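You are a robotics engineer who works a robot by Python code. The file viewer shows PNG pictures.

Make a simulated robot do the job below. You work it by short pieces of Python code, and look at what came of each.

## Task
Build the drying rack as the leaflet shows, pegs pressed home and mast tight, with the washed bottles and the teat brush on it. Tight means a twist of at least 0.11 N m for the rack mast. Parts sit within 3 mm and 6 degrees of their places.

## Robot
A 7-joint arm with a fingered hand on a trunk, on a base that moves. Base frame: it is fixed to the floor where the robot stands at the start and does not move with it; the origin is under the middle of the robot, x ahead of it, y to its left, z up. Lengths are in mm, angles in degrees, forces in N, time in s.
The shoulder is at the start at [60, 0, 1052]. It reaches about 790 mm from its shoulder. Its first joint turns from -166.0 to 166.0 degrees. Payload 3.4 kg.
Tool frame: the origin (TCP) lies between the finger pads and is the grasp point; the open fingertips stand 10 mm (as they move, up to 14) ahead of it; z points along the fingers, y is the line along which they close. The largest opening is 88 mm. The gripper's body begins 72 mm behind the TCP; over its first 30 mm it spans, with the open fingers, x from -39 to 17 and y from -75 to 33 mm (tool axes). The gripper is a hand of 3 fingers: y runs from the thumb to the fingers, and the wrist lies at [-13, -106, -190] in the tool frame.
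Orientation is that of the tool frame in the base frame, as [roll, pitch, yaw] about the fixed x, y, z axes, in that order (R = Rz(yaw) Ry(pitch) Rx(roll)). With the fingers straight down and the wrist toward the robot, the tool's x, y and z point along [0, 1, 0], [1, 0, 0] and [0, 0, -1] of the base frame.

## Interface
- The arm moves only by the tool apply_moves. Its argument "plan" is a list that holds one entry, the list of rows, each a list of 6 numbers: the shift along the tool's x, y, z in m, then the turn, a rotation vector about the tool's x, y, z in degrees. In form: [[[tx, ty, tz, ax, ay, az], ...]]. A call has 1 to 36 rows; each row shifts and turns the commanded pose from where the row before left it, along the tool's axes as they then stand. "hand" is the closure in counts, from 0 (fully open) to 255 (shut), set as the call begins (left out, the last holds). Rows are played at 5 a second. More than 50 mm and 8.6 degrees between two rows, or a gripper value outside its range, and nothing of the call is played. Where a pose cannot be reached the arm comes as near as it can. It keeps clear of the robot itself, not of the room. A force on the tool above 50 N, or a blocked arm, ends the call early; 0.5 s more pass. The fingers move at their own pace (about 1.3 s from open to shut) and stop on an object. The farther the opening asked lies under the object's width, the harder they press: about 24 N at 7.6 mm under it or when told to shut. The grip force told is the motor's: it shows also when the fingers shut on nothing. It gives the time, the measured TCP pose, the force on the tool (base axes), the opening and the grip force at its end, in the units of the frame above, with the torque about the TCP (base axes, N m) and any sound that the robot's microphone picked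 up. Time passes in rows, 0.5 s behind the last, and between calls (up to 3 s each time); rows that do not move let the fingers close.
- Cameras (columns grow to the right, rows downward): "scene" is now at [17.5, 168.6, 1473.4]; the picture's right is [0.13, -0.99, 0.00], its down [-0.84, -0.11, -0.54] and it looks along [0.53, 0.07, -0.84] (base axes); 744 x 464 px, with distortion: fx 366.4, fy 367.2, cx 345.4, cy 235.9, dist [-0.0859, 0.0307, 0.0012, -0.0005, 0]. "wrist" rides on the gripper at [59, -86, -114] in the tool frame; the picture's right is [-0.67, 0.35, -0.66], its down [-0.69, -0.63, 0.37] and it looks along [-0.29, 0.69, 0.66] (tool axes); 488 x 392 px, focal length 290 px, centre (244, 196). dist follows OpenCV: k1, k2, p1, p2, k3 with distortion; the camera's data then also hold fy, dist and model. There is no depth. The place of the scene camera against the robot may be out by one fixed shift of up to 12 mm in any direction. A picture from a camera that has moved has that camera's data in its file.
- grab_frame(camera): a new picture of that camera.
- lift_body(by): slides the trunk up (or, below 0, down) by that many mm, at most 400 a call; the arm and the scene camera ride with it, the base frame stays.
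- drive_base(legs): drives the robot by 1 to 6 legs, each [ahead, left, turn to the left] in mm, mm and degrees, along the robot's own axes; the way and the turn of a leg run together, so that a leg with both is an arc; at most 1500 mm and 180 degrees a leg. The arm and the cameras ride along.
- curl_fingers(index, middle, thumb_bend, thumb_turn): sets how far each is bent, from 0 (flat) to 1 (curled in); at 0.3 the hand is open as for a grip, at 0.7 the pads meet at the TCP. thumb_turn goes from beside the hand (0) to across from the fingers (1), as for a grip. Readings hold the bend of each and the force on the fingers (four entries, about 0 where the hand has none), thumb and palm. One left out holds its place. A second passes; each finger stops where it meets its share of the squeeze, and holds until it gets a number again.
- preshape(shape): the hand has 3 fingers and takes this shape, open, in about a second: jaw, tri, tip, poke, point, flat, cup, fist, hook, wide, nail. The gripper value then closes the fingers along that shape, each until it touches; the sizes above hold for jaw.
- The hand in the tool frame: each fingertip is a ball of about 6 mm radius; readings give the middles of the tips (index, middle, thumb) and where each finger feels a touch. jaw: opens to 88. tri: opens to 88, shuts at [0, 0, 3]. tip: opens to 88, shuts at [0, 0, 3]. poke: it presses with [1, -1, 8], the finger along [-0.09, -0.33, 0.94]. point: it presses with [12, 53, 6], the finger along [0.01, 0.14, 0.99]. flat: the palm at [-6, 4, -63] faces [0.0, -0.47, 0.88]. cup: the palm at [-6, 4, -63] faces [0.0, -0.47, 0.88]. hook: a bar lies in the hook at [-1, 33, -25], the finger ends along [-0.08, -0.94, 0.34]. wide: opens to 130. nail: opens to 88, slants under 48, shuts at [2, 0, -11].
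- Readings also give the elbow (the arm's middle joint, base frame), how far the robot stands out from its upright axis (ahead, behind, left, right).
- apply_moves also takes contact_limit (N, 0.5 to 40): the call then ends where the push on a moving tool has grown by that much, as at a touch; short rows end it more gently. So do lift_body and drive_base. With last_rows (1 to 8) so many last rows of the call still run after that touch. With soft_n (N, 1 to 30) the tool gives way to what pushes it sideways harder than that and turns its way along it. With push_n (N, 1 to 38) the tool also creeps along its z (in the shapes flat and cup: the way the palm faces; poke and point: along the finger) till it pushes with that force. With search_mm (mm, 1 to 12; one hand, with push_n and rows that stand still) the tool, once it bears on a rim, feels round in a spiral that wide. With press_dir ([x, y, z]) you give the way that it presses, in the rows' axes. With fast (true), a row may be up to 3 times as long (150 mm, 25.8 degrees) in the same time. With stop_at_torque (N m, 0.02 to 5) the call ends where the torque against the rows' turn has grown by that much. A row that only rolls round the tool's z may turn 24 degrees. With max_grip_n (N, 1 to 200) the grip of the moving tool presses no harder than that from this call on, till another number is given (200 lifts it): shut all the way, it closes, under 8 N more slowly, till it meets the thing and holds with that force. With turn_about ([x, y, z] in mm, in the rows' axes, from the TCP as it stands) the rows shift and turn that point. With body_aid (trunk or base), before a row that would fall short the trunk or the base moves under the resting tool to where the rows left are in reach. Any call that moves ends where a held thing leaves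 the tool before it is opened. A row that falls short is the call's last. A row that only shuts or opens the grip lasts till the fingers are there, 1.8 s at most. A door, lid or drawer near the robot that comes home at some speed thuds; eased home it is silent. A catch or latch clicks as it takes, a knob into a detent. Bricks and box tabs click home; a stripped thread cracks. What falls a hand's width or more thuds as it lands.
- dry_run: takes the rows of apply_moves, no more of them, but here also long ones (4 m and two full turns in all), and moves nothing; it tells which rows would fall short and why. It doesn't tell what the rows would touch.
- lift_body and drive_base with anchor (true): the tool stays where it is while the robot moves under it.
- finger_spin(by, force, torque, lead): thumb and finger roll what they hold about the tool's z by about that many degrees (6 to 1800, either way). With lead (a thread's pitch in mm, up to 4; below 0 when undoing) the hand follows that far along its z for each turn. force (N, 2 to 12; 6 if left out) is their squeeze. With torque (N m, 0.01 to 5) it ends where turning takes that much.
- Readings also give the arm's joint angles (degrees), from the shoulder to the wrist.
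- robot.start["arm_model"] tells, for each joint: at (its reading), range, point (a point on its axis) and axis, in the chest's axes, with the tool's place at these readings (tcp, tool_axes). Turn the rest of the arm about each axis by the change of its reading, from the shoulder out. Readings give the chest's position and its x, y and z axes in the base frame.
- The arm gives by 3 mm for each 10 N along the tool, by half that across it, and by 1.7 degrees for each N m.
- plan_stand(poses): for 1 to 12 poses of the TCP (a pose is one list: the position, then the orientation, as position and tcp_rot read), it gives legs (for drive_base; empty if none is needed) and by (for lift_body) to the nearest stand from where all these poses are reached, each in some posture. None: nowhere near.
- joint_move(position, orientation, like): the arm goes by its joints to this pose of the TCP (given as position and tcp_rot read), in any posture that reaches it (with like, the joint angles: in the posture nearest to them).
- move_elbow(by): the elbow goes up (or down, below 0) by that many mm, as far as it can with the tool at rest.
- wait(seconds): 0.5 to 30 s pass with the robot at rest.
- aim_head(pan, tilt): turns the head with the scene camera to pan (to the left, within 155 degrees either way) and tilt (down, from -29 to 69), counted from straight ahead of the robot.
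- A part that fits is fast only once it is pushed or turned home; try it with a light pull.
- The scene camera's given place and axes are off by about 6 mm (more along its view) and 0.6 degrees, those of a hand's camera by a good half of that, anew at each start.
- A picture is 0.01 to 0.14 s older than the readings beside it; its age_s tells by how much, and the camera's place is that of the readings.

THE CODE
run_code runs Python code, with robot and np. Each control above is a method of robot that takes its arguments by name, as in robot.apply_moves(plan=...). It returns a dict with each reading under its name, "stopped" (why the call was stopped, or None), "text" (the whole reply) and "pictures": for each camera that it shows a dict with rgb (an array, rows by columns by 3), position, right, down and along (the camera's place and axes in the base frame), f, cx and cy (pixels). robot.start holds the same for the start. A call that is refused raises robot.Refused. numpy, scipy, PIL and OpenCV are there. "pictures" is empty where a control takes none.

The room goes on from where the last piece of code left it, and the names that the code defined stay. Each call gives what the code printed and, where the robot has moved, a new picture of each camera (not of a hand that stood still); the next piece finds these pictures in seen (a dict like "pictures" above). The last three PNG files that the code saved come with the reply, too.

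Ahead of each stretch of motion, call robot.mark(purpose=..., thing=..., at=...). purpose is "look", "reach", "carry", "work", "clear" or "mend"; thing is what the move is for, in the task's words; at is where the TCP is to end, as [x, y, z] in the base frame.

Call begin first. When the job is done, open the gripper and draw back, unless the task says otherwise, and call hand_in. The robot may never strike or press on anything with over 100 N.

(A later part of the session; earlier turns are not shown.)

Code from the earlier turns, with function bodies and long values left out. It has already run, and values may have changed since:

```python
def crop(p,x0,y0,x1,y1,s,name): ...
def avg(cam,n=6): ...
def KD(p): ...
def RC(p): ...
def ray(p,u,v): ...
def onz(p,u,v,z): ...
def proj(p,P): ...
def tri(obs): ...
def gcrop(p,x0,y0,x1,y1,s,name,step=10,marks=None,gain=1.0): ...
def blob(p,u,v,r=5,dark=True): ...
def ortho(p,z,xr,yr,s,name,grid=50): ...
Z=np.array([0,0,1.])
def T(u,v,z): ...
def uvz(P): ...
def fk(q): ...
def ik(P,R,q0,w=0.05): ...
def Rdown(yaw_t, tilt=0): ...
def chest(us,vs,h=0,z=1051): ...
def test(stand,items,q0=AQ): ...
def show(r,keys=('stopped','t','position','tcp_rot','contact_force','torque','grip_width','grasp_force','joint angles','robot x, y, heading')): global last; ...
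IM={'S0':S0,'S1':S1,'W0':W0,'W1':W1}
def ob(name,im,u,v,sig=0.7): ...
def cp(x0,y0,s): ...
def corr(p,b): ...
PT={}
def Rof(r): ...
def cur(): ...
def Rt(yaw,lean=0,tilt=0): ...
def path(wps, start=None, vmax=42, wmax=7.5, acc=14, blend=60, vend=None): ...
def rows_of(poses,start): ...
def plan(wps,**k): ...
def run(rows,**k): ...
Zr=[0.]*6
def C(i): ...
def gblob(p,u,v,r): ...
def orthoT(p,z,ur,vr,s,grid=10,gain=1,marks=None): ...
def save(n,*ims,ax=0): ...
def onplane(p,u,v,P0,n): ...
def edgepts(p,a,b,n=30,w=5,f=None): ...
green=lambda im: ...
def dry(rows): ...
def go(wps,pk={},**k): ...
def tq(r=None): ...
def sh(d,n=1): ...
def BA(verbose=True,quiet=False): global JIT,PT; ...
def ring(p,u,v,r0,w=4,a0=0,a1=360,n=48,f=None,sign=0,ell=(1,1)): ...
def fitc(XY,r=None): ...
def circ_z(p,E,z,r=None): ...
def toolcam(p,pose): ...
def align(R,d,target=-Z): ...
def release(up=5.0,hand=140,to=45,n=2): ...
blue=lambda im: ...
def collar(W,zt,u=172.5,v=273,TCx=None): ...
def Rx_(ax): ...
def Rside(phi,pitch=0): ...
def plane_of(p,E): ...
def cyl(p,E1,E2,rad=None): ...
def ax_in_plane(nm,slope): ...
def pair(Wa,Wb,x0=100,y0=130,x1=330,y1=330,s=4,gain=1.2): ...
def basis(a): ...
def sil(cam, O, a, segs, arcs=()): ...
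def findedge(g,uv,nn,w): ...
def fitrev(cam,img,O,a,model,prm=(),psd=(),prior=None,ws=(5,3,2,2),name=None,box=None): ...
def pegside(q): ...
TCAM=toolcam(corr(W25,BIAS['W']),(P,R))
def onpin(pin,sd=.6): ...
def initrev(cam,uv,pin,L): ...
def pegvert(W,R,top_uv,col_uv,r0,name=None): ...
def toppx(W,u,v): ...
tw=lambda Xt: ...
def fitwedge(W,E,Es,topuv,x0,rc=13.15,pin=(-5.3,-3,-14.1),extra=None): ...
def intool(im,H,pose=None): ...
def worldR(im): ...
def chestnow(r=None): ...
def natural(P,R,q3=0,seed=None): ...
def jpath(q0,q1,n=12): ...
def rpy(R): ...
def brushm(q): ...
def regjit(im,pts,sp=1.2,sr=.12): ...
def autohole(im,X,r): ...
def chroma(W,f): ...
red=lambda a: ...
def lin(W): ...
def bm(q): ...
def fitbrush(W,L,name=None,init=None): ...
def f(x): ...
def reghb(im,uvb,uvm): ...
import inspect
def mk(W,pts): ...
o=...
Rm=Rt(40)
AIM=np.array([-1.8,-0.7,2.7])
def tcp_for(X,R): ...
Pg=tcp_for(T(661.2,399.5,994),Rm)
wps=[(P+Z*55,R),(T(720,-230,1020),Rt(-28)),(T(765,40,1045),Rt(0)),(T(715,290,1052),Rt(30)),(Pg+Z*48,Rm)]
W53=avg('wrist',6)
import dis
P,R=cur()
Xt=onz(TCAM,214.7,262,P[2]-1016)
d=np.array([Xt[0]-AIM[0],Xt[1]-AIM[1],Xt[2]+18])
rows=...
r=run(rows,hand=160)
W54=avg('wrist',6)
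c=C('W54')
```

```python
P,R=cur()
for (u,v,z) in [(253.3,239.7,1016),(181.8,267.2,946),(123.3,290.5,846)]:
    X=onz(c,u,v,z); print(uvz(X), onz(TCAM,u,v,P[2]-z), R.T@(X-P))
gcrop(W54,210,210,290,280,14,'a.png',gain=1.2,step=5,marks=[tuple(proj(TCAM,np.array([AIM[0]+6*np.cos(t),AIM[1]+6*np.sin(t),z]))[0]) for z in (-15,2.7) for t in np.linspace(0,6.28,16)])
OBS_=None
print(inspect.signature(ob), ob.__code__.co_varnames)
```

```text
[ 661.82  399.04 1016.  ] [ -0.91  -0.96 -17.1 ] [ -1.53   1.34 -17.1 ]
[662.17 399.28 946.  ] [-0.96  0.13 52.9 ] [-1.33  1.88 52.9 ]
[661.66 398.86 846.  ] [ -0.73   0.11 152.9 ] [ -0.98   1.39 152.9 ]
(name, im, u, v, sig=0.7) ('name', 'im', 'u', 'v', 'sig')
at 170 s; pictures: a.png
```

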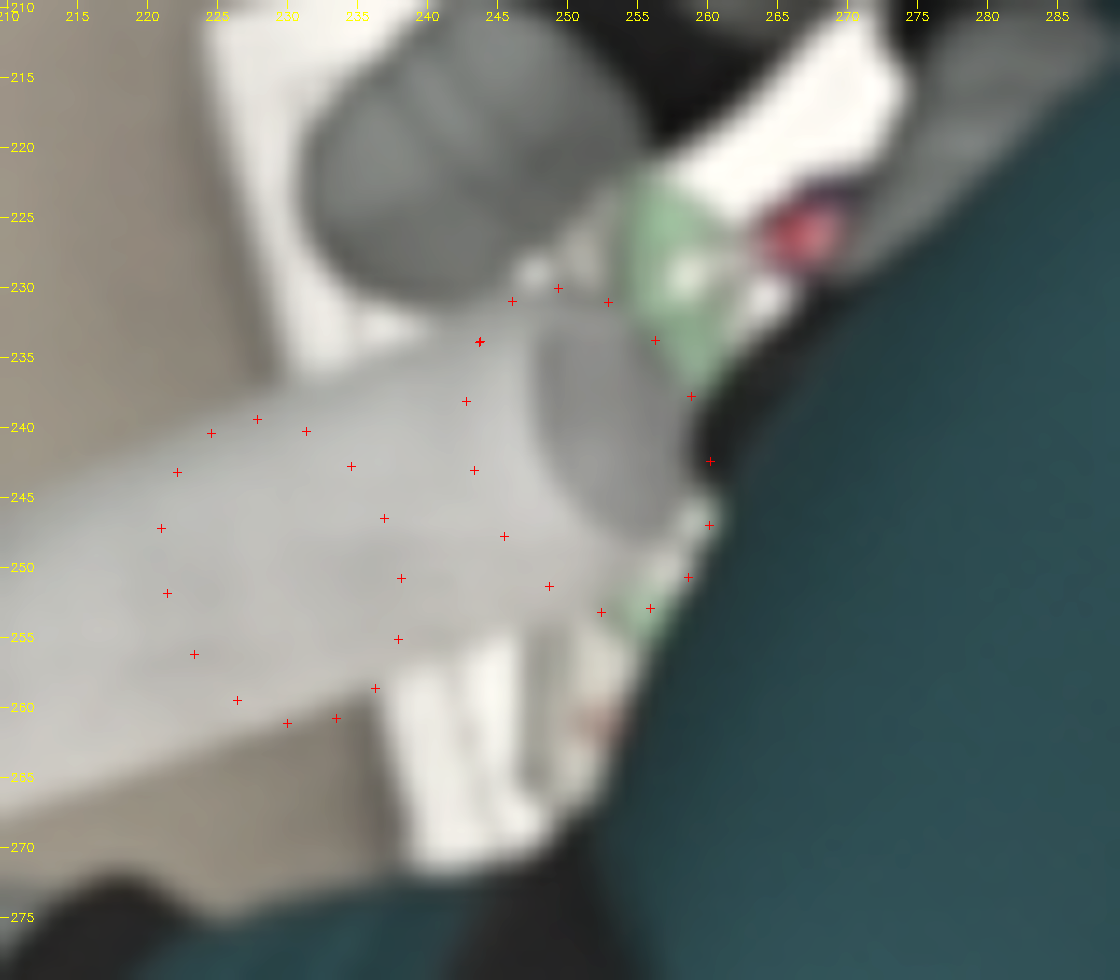

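```python
r=run([[0.0008,0.0003,0.0015,0,0,0]])
r=run([Zr],hand=255,max_grip_n=10)
show(r)
W55=avg('wrist',6); IM['W55']=W55
pair(W54,W55,100,190,300,330,4)
```

```text
stopped: None; t: 171.0; position: [457.7, 621.8, 997.4]; tcp_rot: [-179.9, 0.2, 152.5]; contact_force: [-0.7, -1.1, -0.3]; torque: [-0.02, -0.02, 0.0]; grip_width: 33.6; grasp_force: 0.2; joint angles: [-33.0, 18.6, 12.1, 96.9, -12.8, 28.5, 12.5]; robot x, y, heading: [198.5, 127.0, 22.7]
  uvz [660.81 399.31 997.4 ]
  finger forces: [0.0, 0.0, 0.0, 0.1, 0.1, 0.0] | fingertips: [[-0.1, 22.0, 3.2], [-7.3, -2.8, -38.9], [0.2, -23.8, 2.3]] | joints allow a turn about the tool's z of: [110.0, -100.0]
stopped: None; t: 173.0; position: [457.8, 621.7, 997.1]; tcp_rot: [-179.9, 0.2, 152.5]; contact_force: [0.2, -0.9, -0.3]; torque: [-0.01, 0.0, -0.02]; grip_width: 8.1; grasp_force: 4.5; joint angles: [-33.0, 18.6, 12.1, 97.0, -12.8, 28.4, 12.5]; robot x, y, heading: [198.5, 127.0, 22.7]
  uvz [660.87 399.18 997.1 ]
  mean force: [-0.08, 0.11, 0.26] | finger forces: [4.1, 0.0, 0.1, 0.0, 3.8, 0.1] | fingertips: [[0.9, 8.2, 2.8], [-7.0, -3.1, -44.2], [0.9, -10.2, 2.3]] | touch: [[0.1, 5.5, 2.7], -, [-2.4, -6.3, 2.0]] | joints allow a turn about the tool's z of: [110.0, -100.0]
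stopped: None; t: 173.0; position: [457.8, 621.7, 997.1]; tcp_rot: [-179.9, 0.2, 152.5]; contact_force: [0.2, -0.9, -0.3]; torque: [-0.01, 0.0, -0.02]; grip_width: 8.1; grasp_force: 4.5; joint angles: [-33.0, 18.6, 12.1, 97.0, -12.8, 28.4, 12.5]; robot x, y, heading: [198.5, 127.0, 22.7]
  uvz [660.87 399.18 997.1 ]
at 173 s; pictures: scene, wrist, a.png
```

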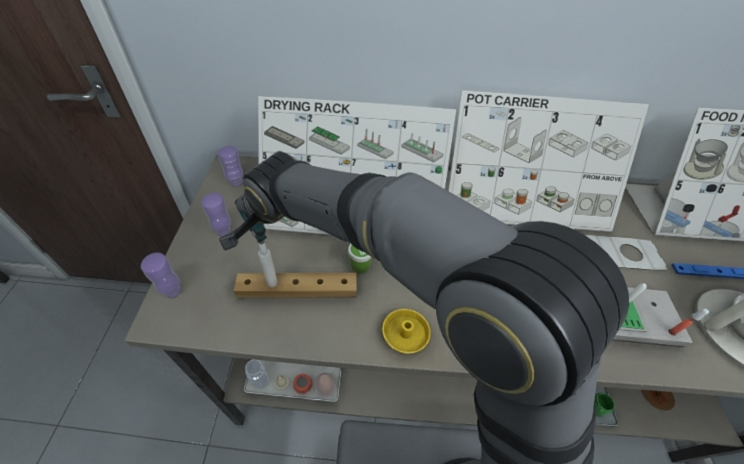

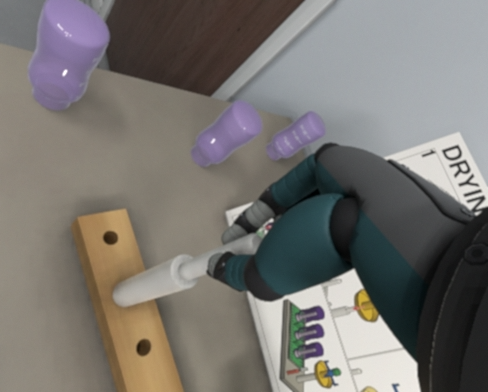

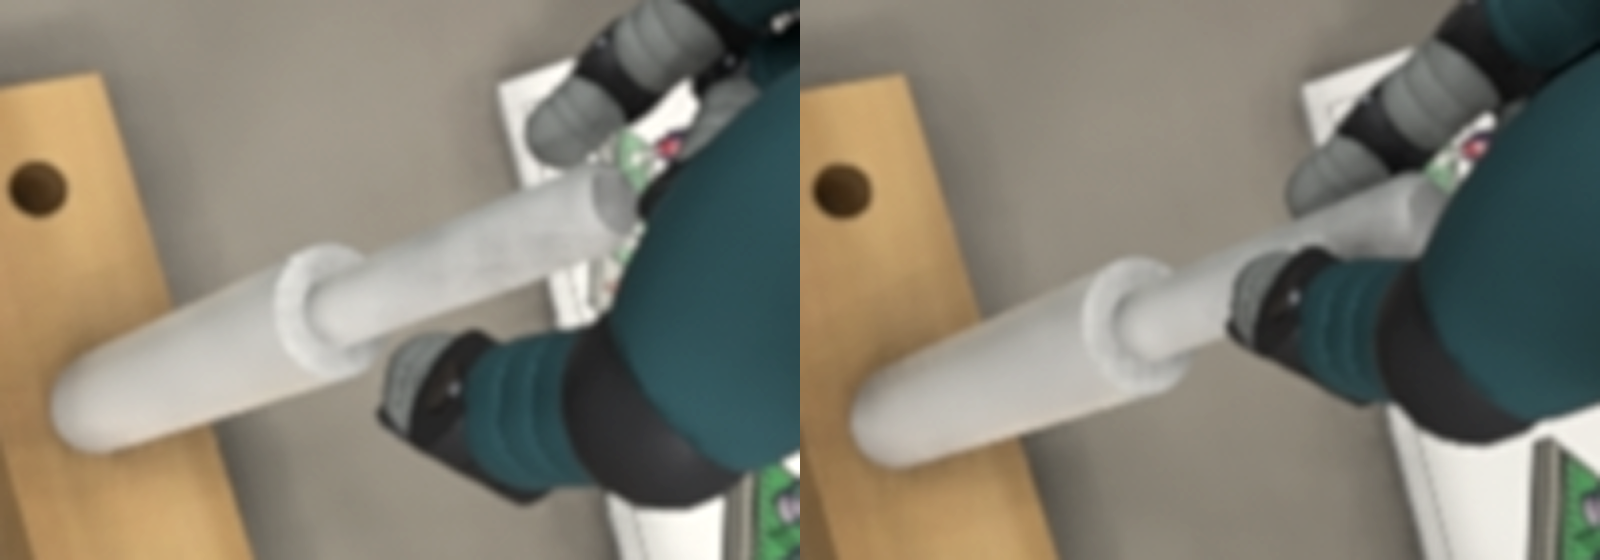

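```python
P,R=cur()
robot.mark(purpose="carry",thing="rack mast",at=list(map(float,T(677.4,-393.2,1000))))
r=run([Zr]+sh(Z*2)+sh(Z*4)+sh(Z*24,4)+sh(Z*4)+sh(Z*2))
show(r)
W56=avg('wrist',6); IM['W56']=W56
pair(W55,W56,80,190,280,330,4)
S12=avg('scene',4)
gcrop(S12,220,190,320,310,8,'b.png')
```

```text
stopped: None; t: 175.3; position: [457.0, 621.5, 1033.8]; tcp_rot: [-179.8, 0.2, 152.5]; contact_force: [-0.1, 0.9, -0.2]; torque: [0.04, 0.02, 0.01]; grip_width: 9.2; grasp_force: 4.4; joint angles: [-32.1, 16.4, 13.2, 93.1, -10.9, 34.5, 10.6]; robot x, y, heading: [198.5, 127.0, 22.7]
  uvz [ 660.05  399.3  1033.8 ]
  finger forces: [3.8, 0.0, 0.0, 0.1, 3.6, 0.1] | fingertips: [[0.9, 8.2, 2.8], [-6.4, -3.2, -47.0], [0.7, -10.0, 1.4]] | touch: [[-0.9, 6.0, 2.6], -, [-0.9, -6.2, 2.6]] | joints allow a turn about the tool's z of: [100.0, -90.0]
stopped: None; t: 175.3; position: [457.0, 621.5, 1033.8]; tcp_rot: [-179.8, 0.2, 152.5]; contact_force: [-0.1, 0.9, -0.2]; torque: [0.04, 0.02, 0.01]; grip_width: 9.2; grasp_force: 4.4; joint angles: [-32.1, 16.4, 13.2, 93.1, -10.9, 34.5, 10.6]; robot x, y, heading: [198.5, 127.0, 22.7]
  uvz [ 660.05  399.3  1033.8 ]
at 175 s; pictures: scene, wrist, a.png, b.png
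```

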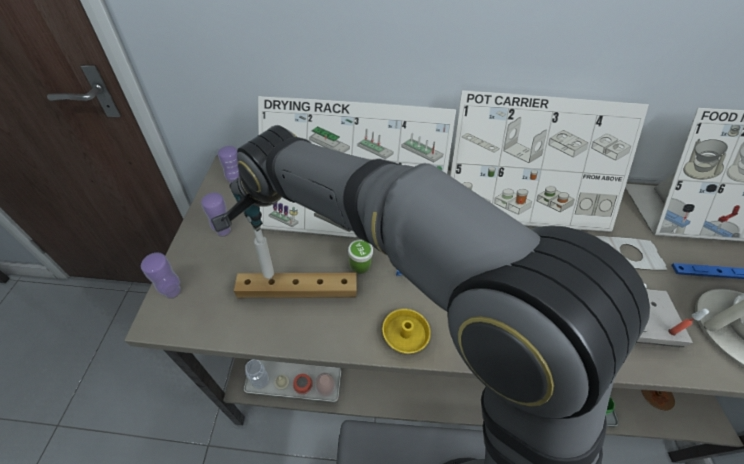

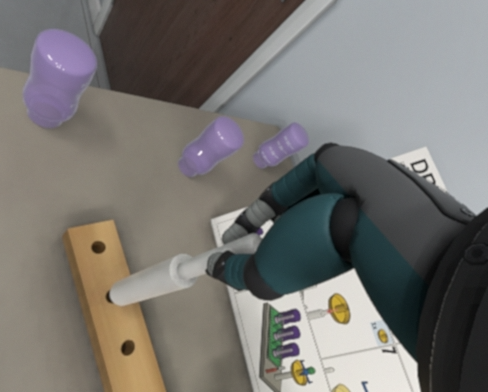

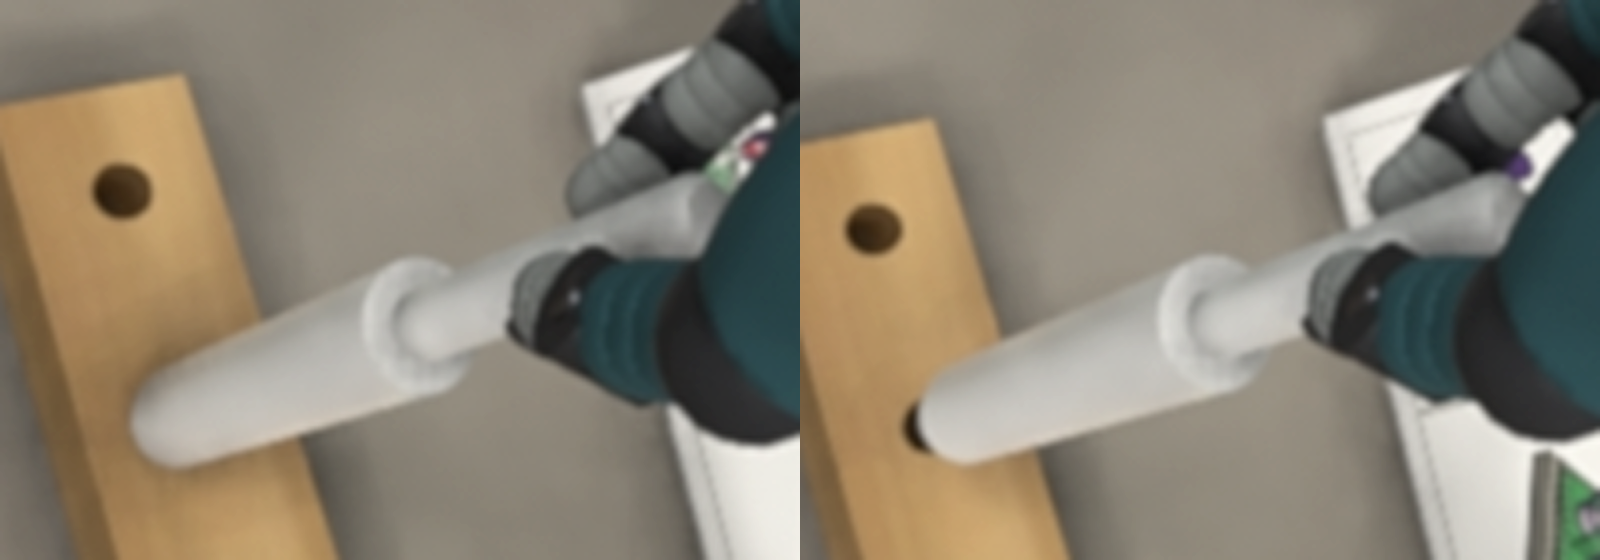

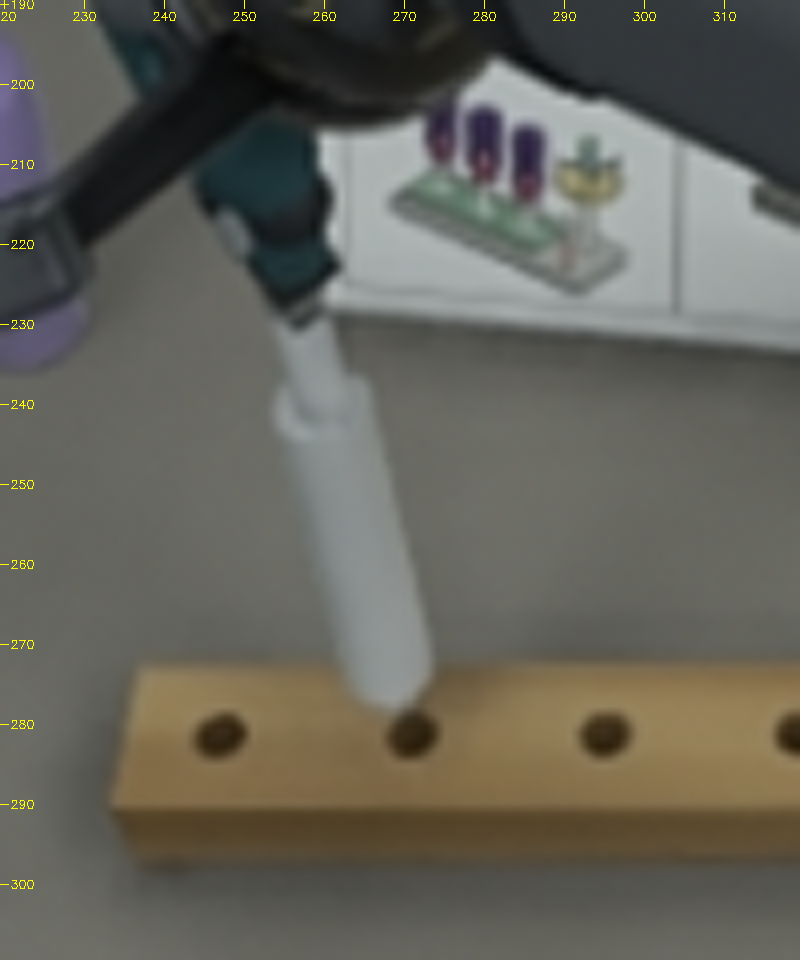

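```python
r=run(sh(Z*2)+sh(Z*5)+sh(Z*16,2)+sh(Z*5)+sh(Z*2),hand=255,max_grip_n=9)
show(r)
W57=avg('wrist',6); IM['W57']=W57
pair(W56,W57,80,190,280,330,4)
```

```text
stopped: None; t: 176.8; position: [457.0, 622.5, 1062.9]; tcp_rot: [-179.9, 0.2, 152.5]; contact_force: [-0.9, -0.5, -0.9]; torque: [0.01, 0.0, 0.03]; grip_width: 8.3; grasp_force: 4.2; joint angles: [-31.7, 15.3, 13.8, 89.0, -9.7, 39.6, 9.4]; robot x, y, heading: [198.5, 127.0, 22.7]
  uvz [ 660.43  400.23 1062.9 ]
  finger forces: [3.3, 0.1, 0.0, 0.1, 3.2, 0.0] | fingertips: [[0.9, 8.2, 2.8], [-6.4, -3.2, -47.0], [0.4, -9.5, 2.2]] | touch: [[-1.2, 5.1, 3.0], -, [-1.0, -5.7, 2.2]] | joints allow a turn about the tool's z of: [90.0, -90.0]
stopped: None; t: 176.8; position: [457.0, 622.5, 1062.9]; tcp_rot: [-179.9, 0.2, 152.5]; contact_force: [-0.9, -0.5, -0.9]; torque: [0.01, 0.0, 0.03]; grip_width: 8.3; grasp_force: 4.2; joint angles: [-31.7, 15.3, 13.8, 89.0, -9.7, 39.6, 9.4]; robot x, y, heading: [198.5, 127.0, 22.7]
  uvz [ 660.43  400.23 1062.9 ]
at 177 s; pictures: scene, wrist, a.png
```

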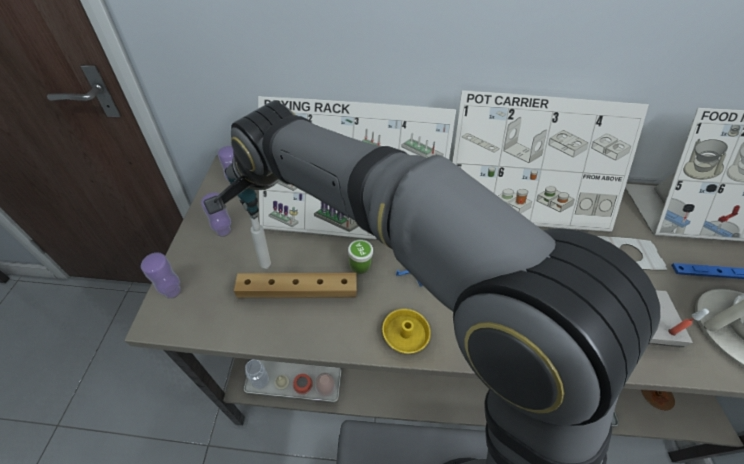

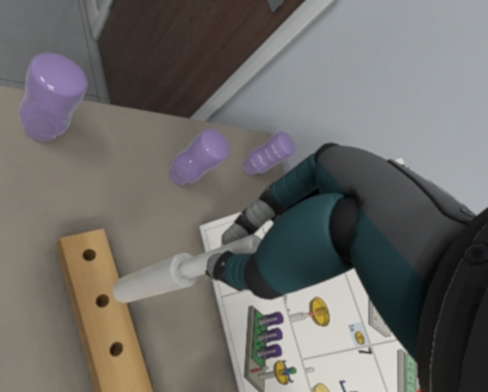

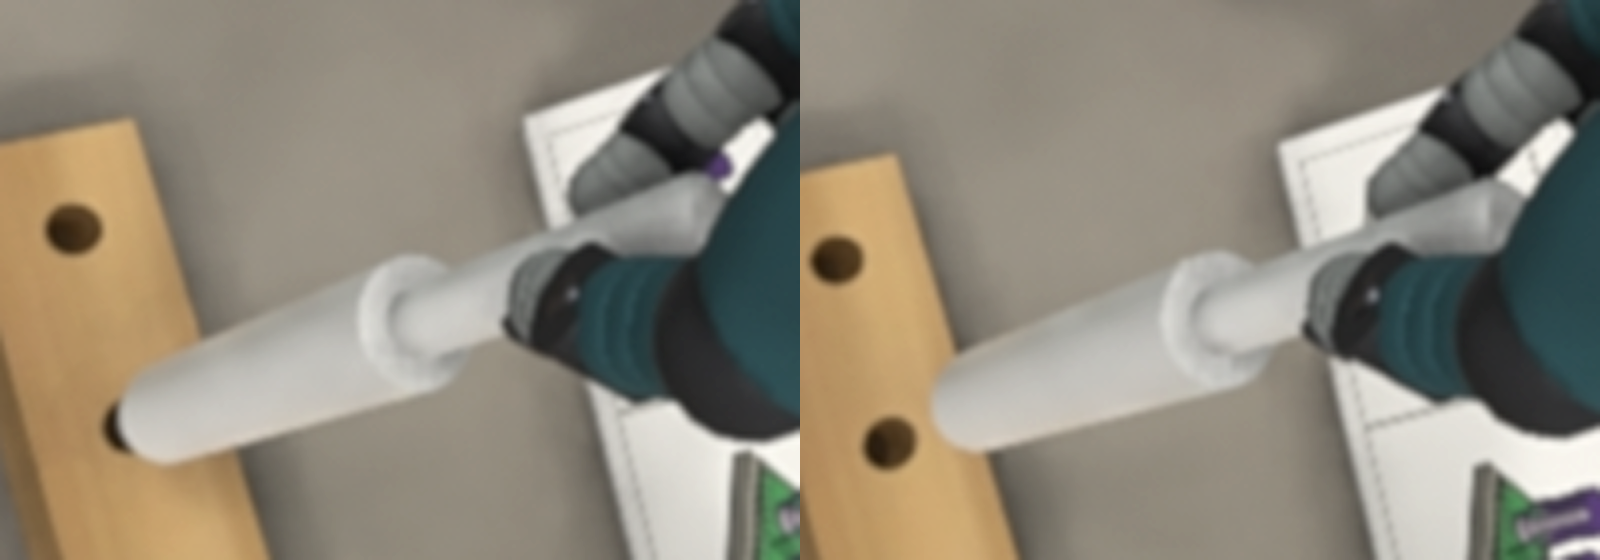

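```python
r=robot.wait(seconds=1.0); last=r if isinstance(last,dict) else last
show(r)
W58=avg('wrist',6); IM['W58']=W58
pair(W57,W58,100,210,280,320,5)
```

```text
stopped: None; t: 177.8; position: [457.0, 622.5, 1062.8]; tcp_rot: [-179.9, 0.2, 152.5]; contact_force: [-0.7, -1.0, -0.1]; torque: [-0.02, 0.02, -0.04]; grip_width: 8.3; grasp_force: 4.2; joint angles: [-31.8, 15.3, 13.7, 89.0, -9.8, 39.6, 9.4]; robot x, y, heading: [198.5, 127.0, 22.7]
  uvz [ 660.43  400.23 1062.8 ]
at 178 s; pictures: scene, wrist, a.png
```

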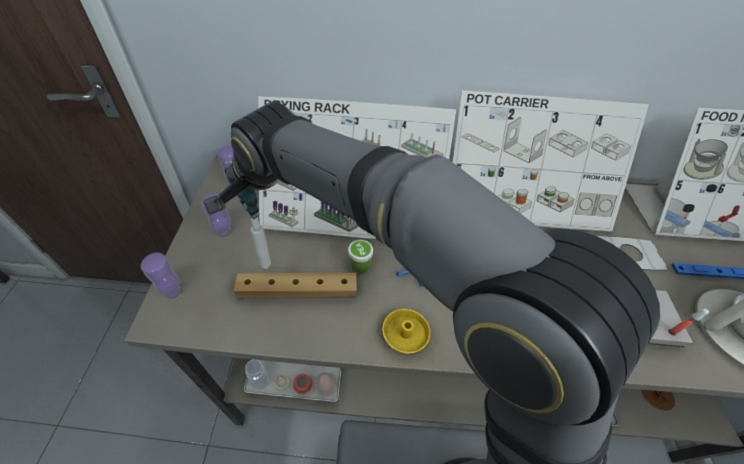

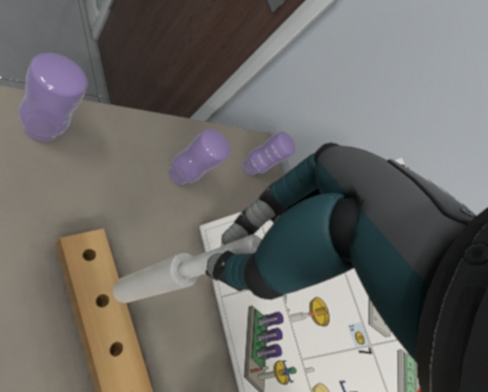

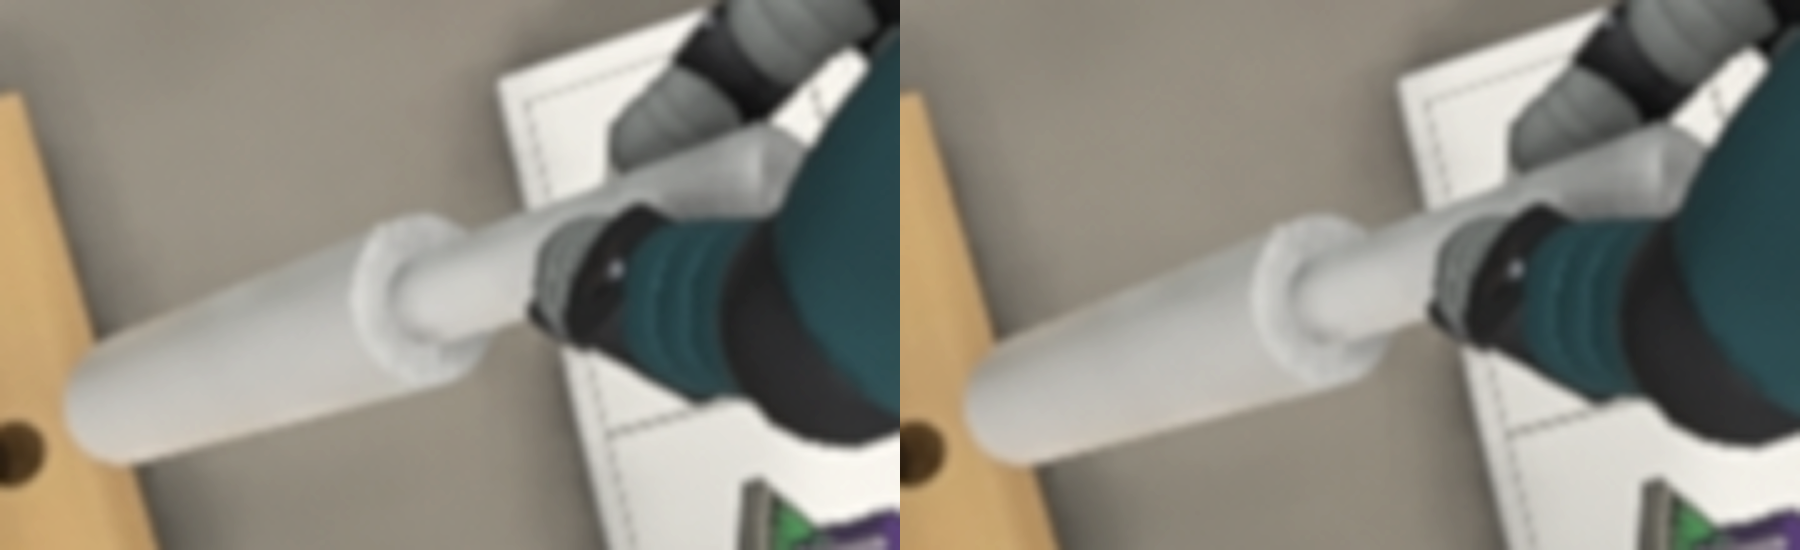

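```python
Rh=Rt(-45)
hm=PT['hm'].copy(); print(uvz(hm))
Ph=tcp_for(T(677.4,-393.2,1042),Rh)
wps=[(T(715,290,1083),Rt(29)),(T(755,40,1085),Rt(0)),(T(742,-220,1075),Rt(-28)),(T(722,-345,1058),Rt(-41)),(Ph,Rh)]
pk=dict(vmax=33,acc=6,blend=110)
rows=plan(wps,**pk); print(len(rows), dry(rows))
if len(rows)<=36:
    r=go(wps,pk)
    show(r)
    W59=avg('wrist',6); IM['W59']=W59; S13=avg('scene',5); IM['S13']=S13
    gcrop(W59,40,190,290,370,5,'a.png',gain=1.2,marks=[tuple(proj(C('W59'),hm)[0])])
    gcrop(S13,620,220,744,350,8,'b.png',marks=[tuple(proj(C('S13'),hm)[0])])
```

```text
[ 677.42 -393.19  844.94]
30 True
stopped: None; t: 184.8; position: [776.8, -103.4, 1044.1]; tcp_rot: [179.9, -0.2, 67.5]; contact_force: [-0.4, 0.0, 0.8]; torque: [-0.02, -0.01, 0.01]; grip_width: 8.3; grasp_force: 4.0; joint angles: [36.7, 33.2, -21.5, 68.5, 22.0, 44.5, -16.8]; robot x, y, heading: [198.5, 127.0, 22.7]
  uvz [ 678.1 -392.8 1044.1]
  finger forces: [3.1, 0.0, 0.1, 0.1, 2.9, 0.0] | fingertips: [[0.9, 8.2, 2.8], [-6.4, -3.2, -47.0], [0.4, -9.5, 2.2]] | touch: [[-1.3, 6.2, 2.9], -, [-1.5, -4.7, 2.4]] | joints allow a turn about the tool's z of: [70.0, -50.0]
stopped: None; t: 184.8; position: [776.8, -103.4, 1044.1]; tcp_rot: [179.9, -0.2, 67.5]; contact_force: [-0.4, 0.0, 0.8]; torque: [-0.02, -0.01, 0.01]; grip_width: 8.3; grasp_force: 4.0; joint angles: [36.7, 33.2, -21.5, 68.5, 22.0, 44.5, -16.8]; robot x, y, heading: [198.5, 127.0, 22.7]
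  uvz [ 678.1 -392.8 1044.1]
at 185 s; pictures: scene, wrist, a.png, b.png
```

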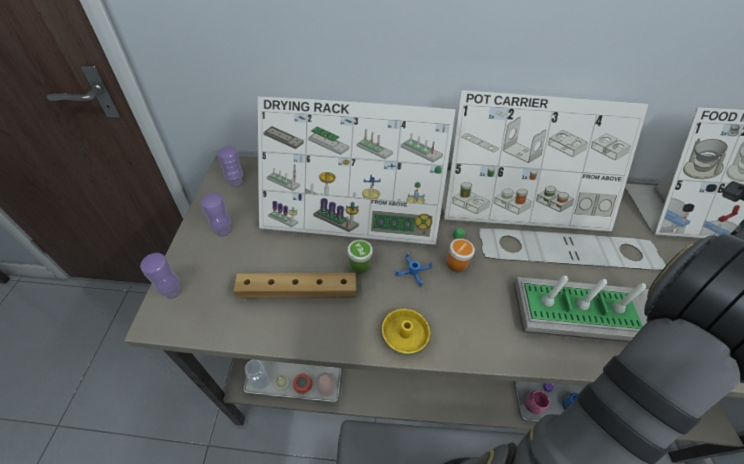

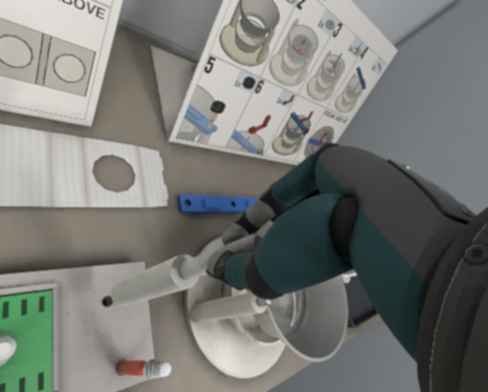

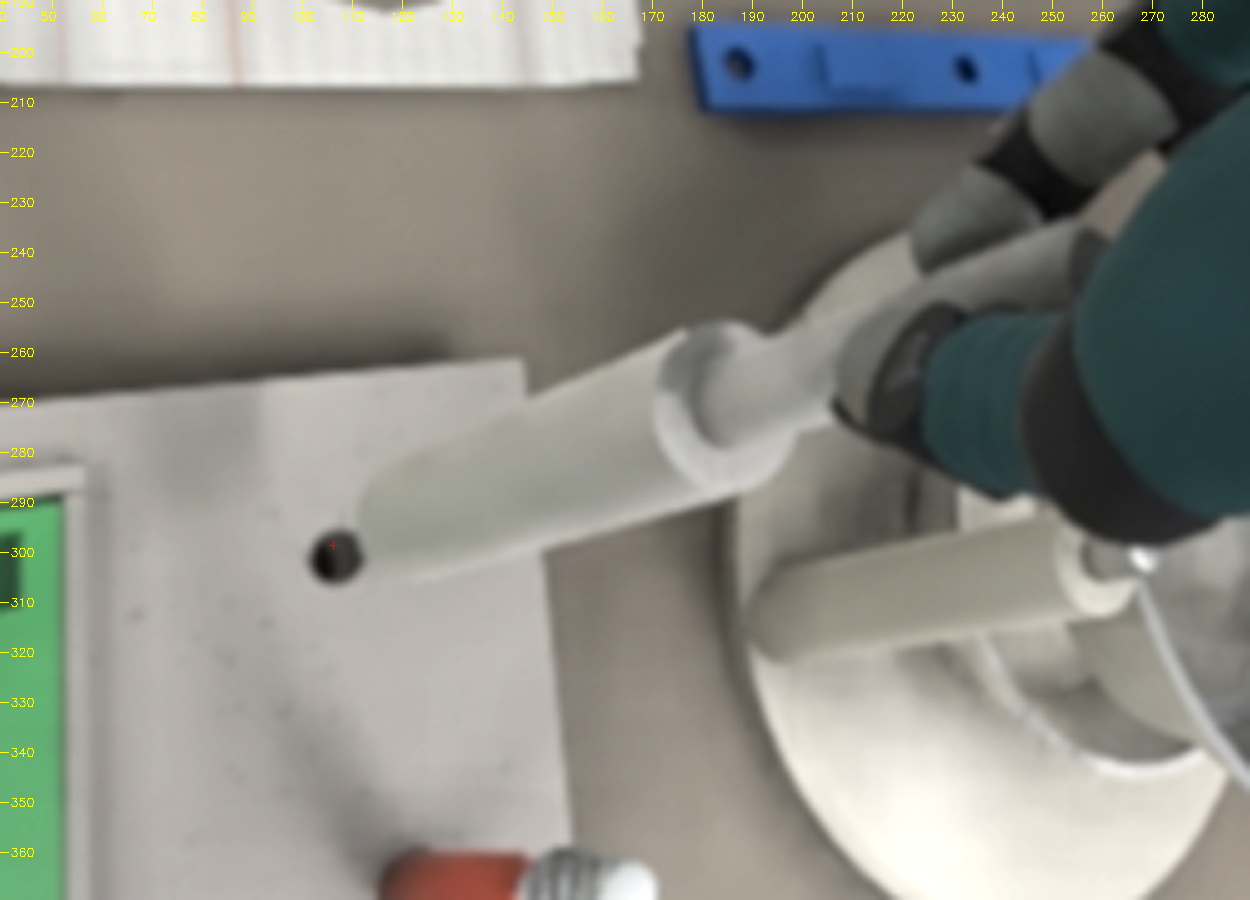

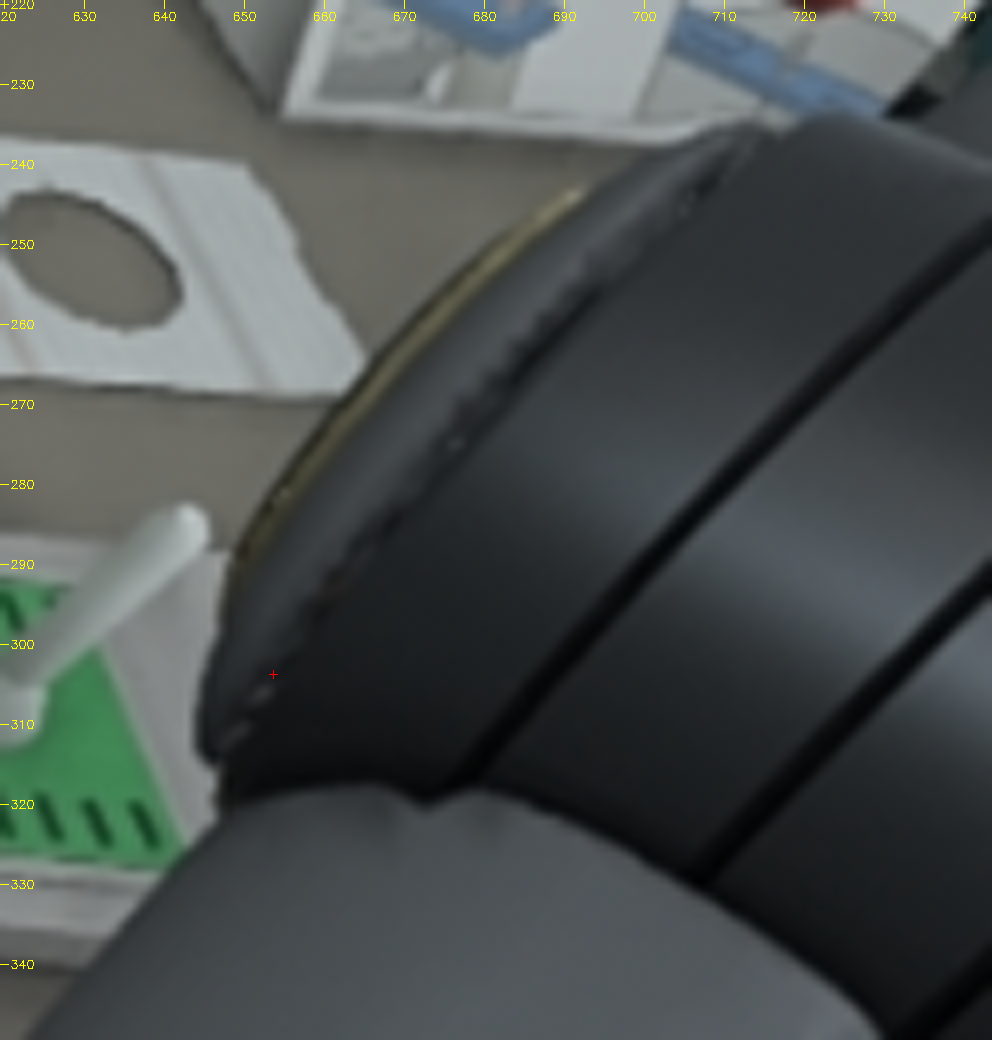

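```python
def gray(W): return W['rgb'].astype(float).mean(2)
def mm(q):
    r1,r2=q
    return ([(-168,r1,-76,r1,18),(-58,r2,-44,r2,3)],[(-70,r1,-1,80,9),(-70,r1,1,75,0),(-169.7,r1-.3,-1,70,9)])
def mm0(q):
    r1,r2=q
    return ([(-168,r1,-74,r1,18),(-55,r2,-8,r2,10)],[(-70,r1,-1,80,9),(-169.7,r1-.3,-1,70,9)])
o=fitrev(TCAM,gray(W54),np.array([-.9,-.3,-17.1]),np.array([0,0,-1.]),mm0,prm=(11,6),psd=(1,1),prior=lambda o,a:np.r_[(a[:2]-[0,0])/.003,(o[2]+17.1)/.3],ws=(3,2,2),name='a.png')
print(o)
g=W59['rgb'].astype(float)
img=g[...,1]*2-g[...,0]-g[...,2]
gcrop(dict(W59,rgb=np.dstack([np.clip(128+img*8,0,255)]*3)),90,230,230,320,8,'b.png')
gcrop(W59,90,230,230,320,8,'c.png',gain=1.25)
```

```text
Traceback (most recent call last):
  File "code112", line 8, in <module>
    o=fitrev(TCAM,gray(W54),np.array([-.9,-.3,-17.1]),np.array([0,0,-1.]),mm0,prm=(11,6),psd=(1,1),prior=lambda o,a:np.r_[(a[:2]-[0,0])/.003,(o[2]+17.1)/.3],ws=(3,2,2),name='a.png')
  File "code54", line 26, in fitrev
    g=img['rgb'].astype(np.float32);e1,e2=basis(a);x=np.r_[0,0,0,0,0,prm].astype(float)
      ~~~^^^^^^^
IndexError: only integers, slices (`:`), ellipsis (`...`), numpy.newaxis (`None`) and integer or boolean arrays are valid indices
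at 185 s; pictures: none, as the robot has not moved
```

```python
o=fitrev(TCAM,W54,np.array([-.9,-.3,-17.1]),np.array([0,0,-1.]),mm0,prm=(11,6),psd=(1,1),prior=lambda o,a:np.r_[(a[:2]-[0,0])/.003,(o[2]+17.1)/.3],ws=(3,2,2),name='a.png')
print(o)
g=W59['rgb'].astype(float)
img=g[...,1]*2-g[...,0]-g[...,2]
gcrop(dict(W59,rgb=np.dstack([np.clip(128+img*8,0,255)]*3)),90,230,230,320,8,'b.png')
gcrop(W59,90,230,230,320,8,'c.png',gain=1.25)
```

```text
(array([ -2.03,   0.45, -17.09]), array([-0.  , -0.01, -1.  ]), array([11.05,  5.94]), 0.13515744526060974)
Traceback (most recent call last):
  File "code113", line 5, in <module>
    gcrop(dict(W59,rgb=np.dstack([np.clip(128+img*8,0,255)]*3)),90,230,230,320,8,'b.png')
    ~~~~~^^^^^^^^^^^^^^^^^^^^^^^^^^^^^^^^^^^^^^^^^^^^^^^^^^^^^^^^^^^^^^^^^^^^^^^^^^^^^^^^
  File "code2", line 44, in gcrop
    Image.fromarray(c).save(name)
    ~~~~~~~~~~~~~~~^^^
TypeError: Cannot handle this data type: (1, 1, 3), <f8
at 185 s; pictures: a.png
```

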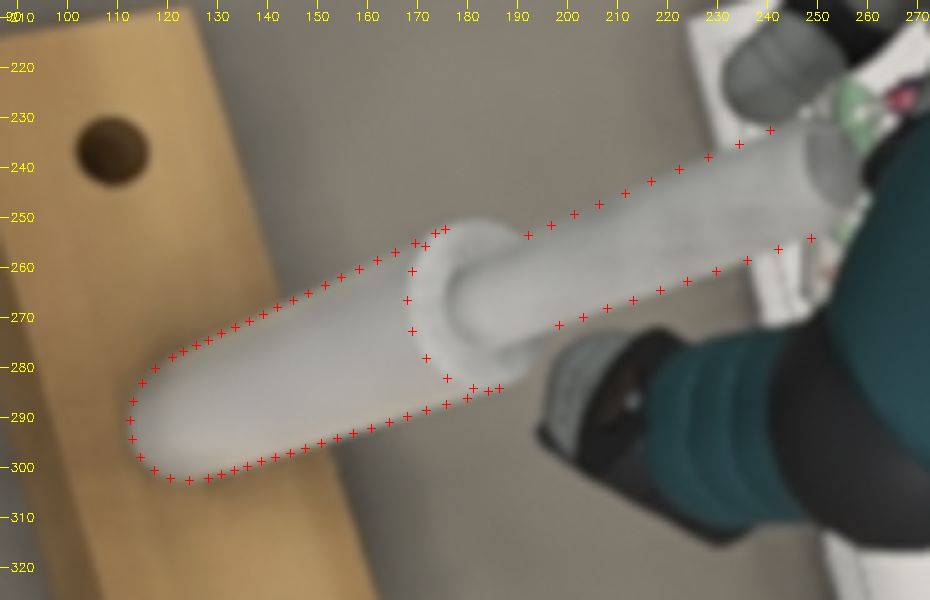

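```python
pinM=np.array([-1.9,-0.4,2.7])
def mm1(q):
    return ([(-168,11.03,-74,11.03,18),(-58,5.95,-42,5.95,3)],[(-70,11.03,-1,80,9),(-169.7,10.75,-1,70,9)])
def fitmast(W,init=(np.array([-1.9,-.4,-18.5]),np.array([0,0,-1.])),name='a.png',pin=None,sd=.6,model=mm1):
    pin=pinM if pin is None else pin
    return fitrev(TCAM,W,init[0],init[1],model,prior=lambda o,a:np.cross(pin-o,a)/sd,ws=(3,2,2,1.5),name=name)
for n in ['W55','W56','W57','W59']:
    o=fitmast(globals()[n]); print(n,o[0],np.round(o[1],4),o[-1],'bottom',o[0]-o[1]*170,'tip',o[0]-o[1]*182)
om,am=o[0],o[1]
g=W59['rgb'].astype(float)
img=g[...,1]*2-g[...,0]-g[...,2]
gcrop(dict(W59,rgb=np.dstack([np.clip(128+img*8,0,255)]*3).astype(np.uint8)),90,230,230,320,8,'b.png',marks=[tuple(p) for p in proj(TCAM,sil(TCAM,om,am,*mm1(0))[0])])
gcrop(W59,90,270,150,320,16,'c.png',gain=1.25,step=5)
P,R=cur()
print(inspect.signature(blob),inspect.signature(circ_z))
```

```text
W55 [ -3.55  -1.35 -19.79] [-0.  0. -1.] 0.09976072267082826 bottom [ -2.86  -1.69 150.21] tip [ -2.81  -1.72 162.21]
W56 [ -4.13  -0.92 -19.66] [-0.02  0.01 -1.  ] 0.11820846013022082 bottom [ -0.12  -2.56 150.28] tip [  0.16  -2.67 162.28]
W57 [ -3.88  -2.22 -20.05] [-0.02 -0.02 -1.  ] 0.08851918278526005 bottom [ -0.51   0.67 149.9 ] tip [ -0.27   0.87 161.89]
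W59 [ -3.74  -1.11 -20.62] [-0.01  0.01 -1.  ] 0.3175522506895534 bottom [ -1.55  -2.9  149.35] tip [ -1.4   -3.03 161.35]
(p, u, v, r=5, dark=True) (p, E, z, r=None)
at 185 s; pictures: a.png, b.png, c.png
```

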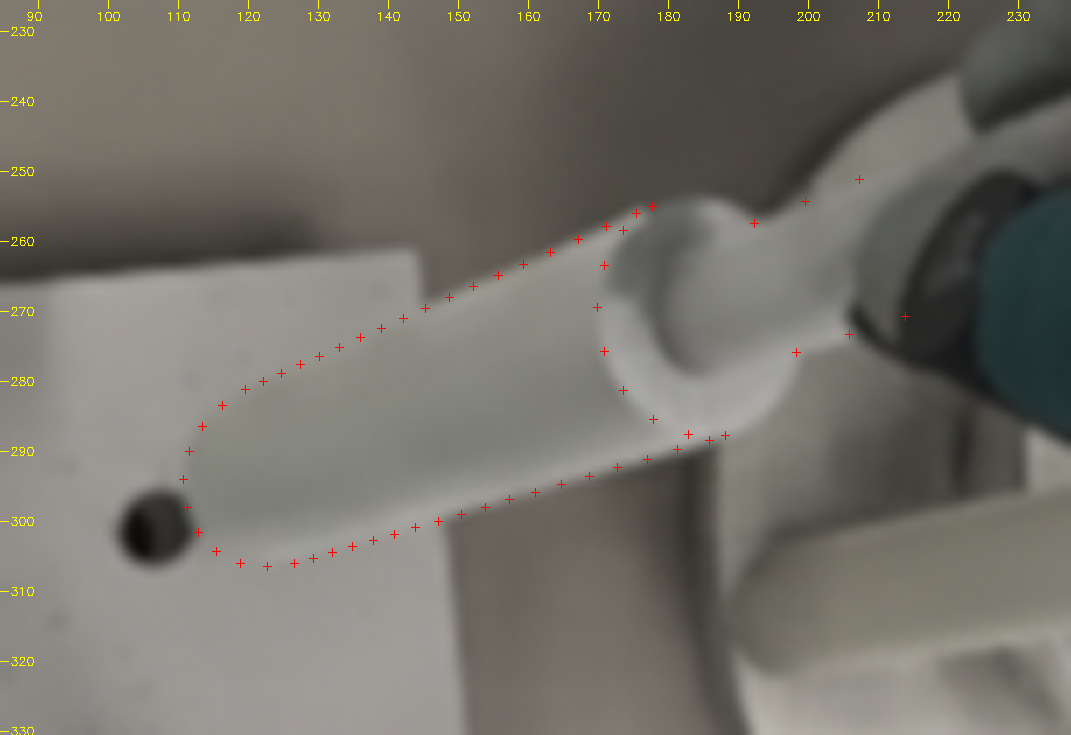

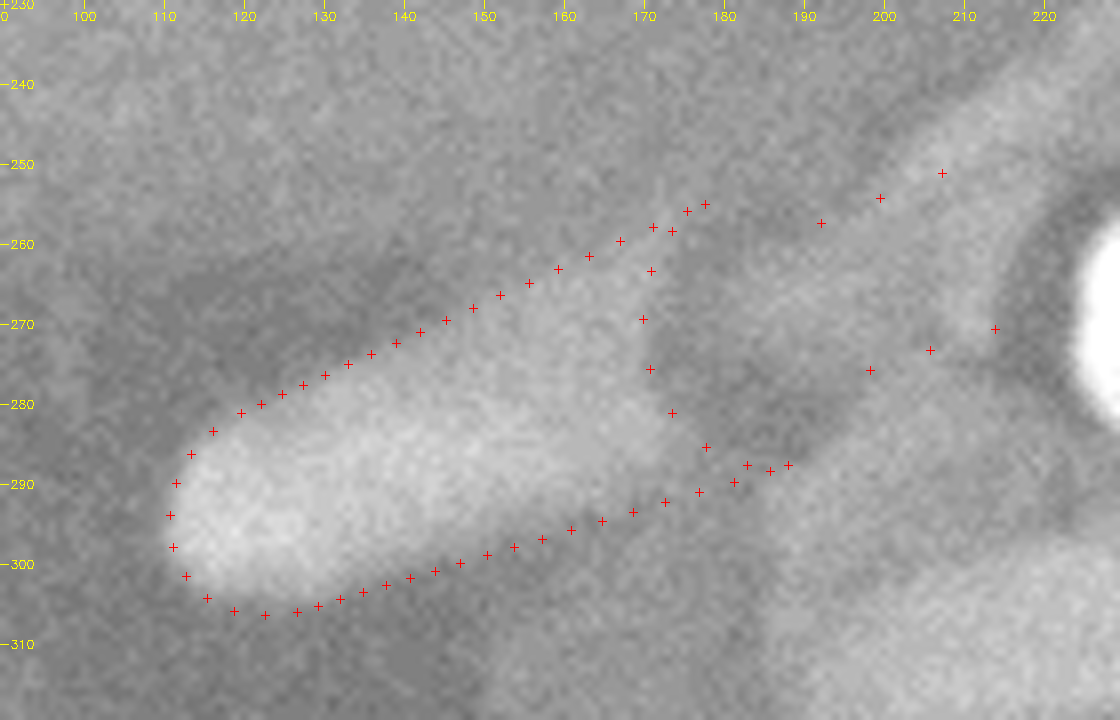

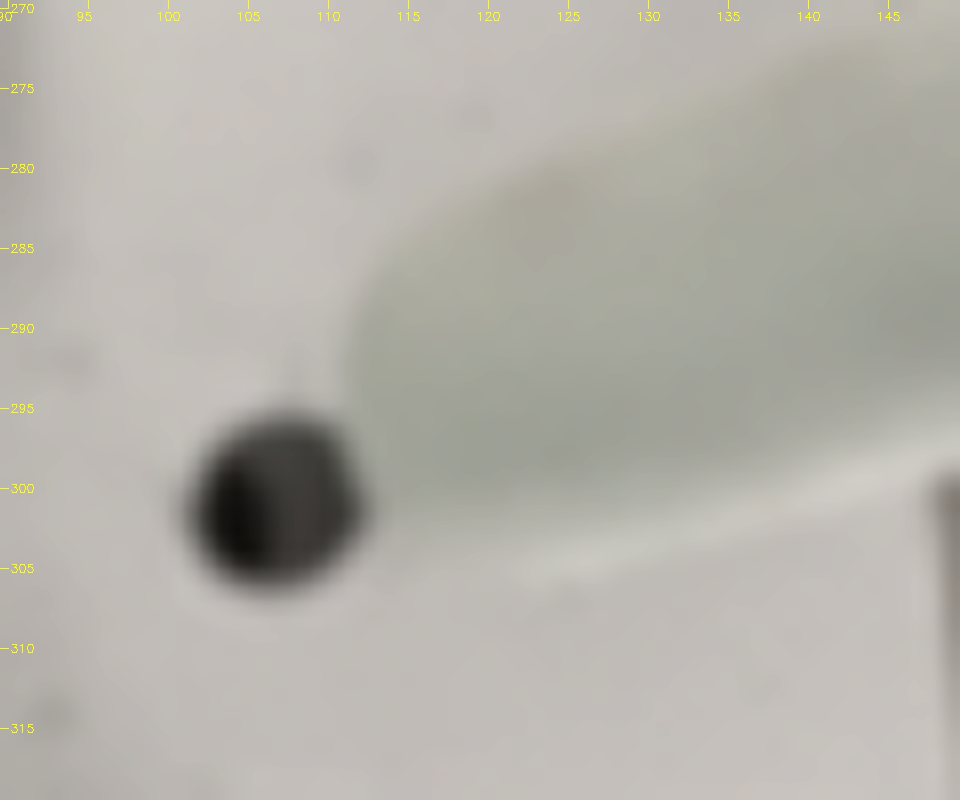

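```python
P,R=cur()
Hh=onz(TCAM,107.0,301.0,P[2]-844.9); print('hole in tool',Hh)
tip=om-am*182; print('tip',tip, 'axis world',R@am)
d=Hh-tip; print(d, 'world', R@d)
dw=R@d
rows=sh(np.r_[dw[:2],-14],2)+sh(-Z*8,2)
r=run(rows); show(r)
W60=avg('wrist',6); IM['W60']=W60
o=fitmast(W60,(om,am)); om,am=o[0],o[1]; print(o, 'tip',om-am*182)
gcrop(W60,90,260,160,320,14,'c.png',gain=1.25,step=5)
```

```text
hole in tool [ -4.    -1.42 199.2 ]
tip [ -1.4   -3.03 161.35] axis world [ 0.   -0.02  1.  ]
[-2.6   1.61 37.85] world [  0.6   -2.92 -37.85]
stopped: None; t: 185.9; position: [777.9, -105.9, 1022.4]; tcp_rot: [179.9, -0.2, 67.5]; contact_force: [-0.4, 0.2, -0.2]; torque: [0.03, 0.02, 0.03]; grip_width: 8.1; grasp_force: 3.5; joint angles: [37.3, 34.1, -20.6, 71.0, 22.9, 41.1, -18.2]; robot x, y, heading: [198.5, 127.0, 22.7]
  uvz [ 678.16 -395.53 1022.4 ]
  finger forces: [3.0, 0.0, 0.1, 0.0, 2.9, 0.1] | fingertips: [[0.9, 8.2, 2.8], [-6.4, -3.2, -47.0], [0.4, -9.5, 2.2]] | touch: [[-1.4, 6.0, 3.0], -, [-1.4, -5.1, 2.5]] | joints allow a turn about the tool's z of: [70.0, -50.0]
stopped: None; t: 185.9; position: [777.9, -105.9, 1022.4]; tcp_rot: [179.9, -0.2, 67.5]; contact_force: [-0.4, 0.2, -0.2]; torque: [0.03, 0.02, 0.03]; grip_width: 8.1; grasp_force: 3.5; joint angles: [37.3, 34.1, -20.6, 71.0, 22.9, 41.1, -18.2]; robot x, y, heading: [198.5, 127.0, 22.7]
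  uvz [ 678.16 -395.53 1022.4 ]
(array([ -3.94,  -1.05, -20.45]), array([-0.01,  0.01, -1.  ]), array([], dtype=float64), 0.33053523560453185) tip [ -1.23  -2.86 161.52]
at 186 s; pictures: scene, wrist, a.png, c.png
```

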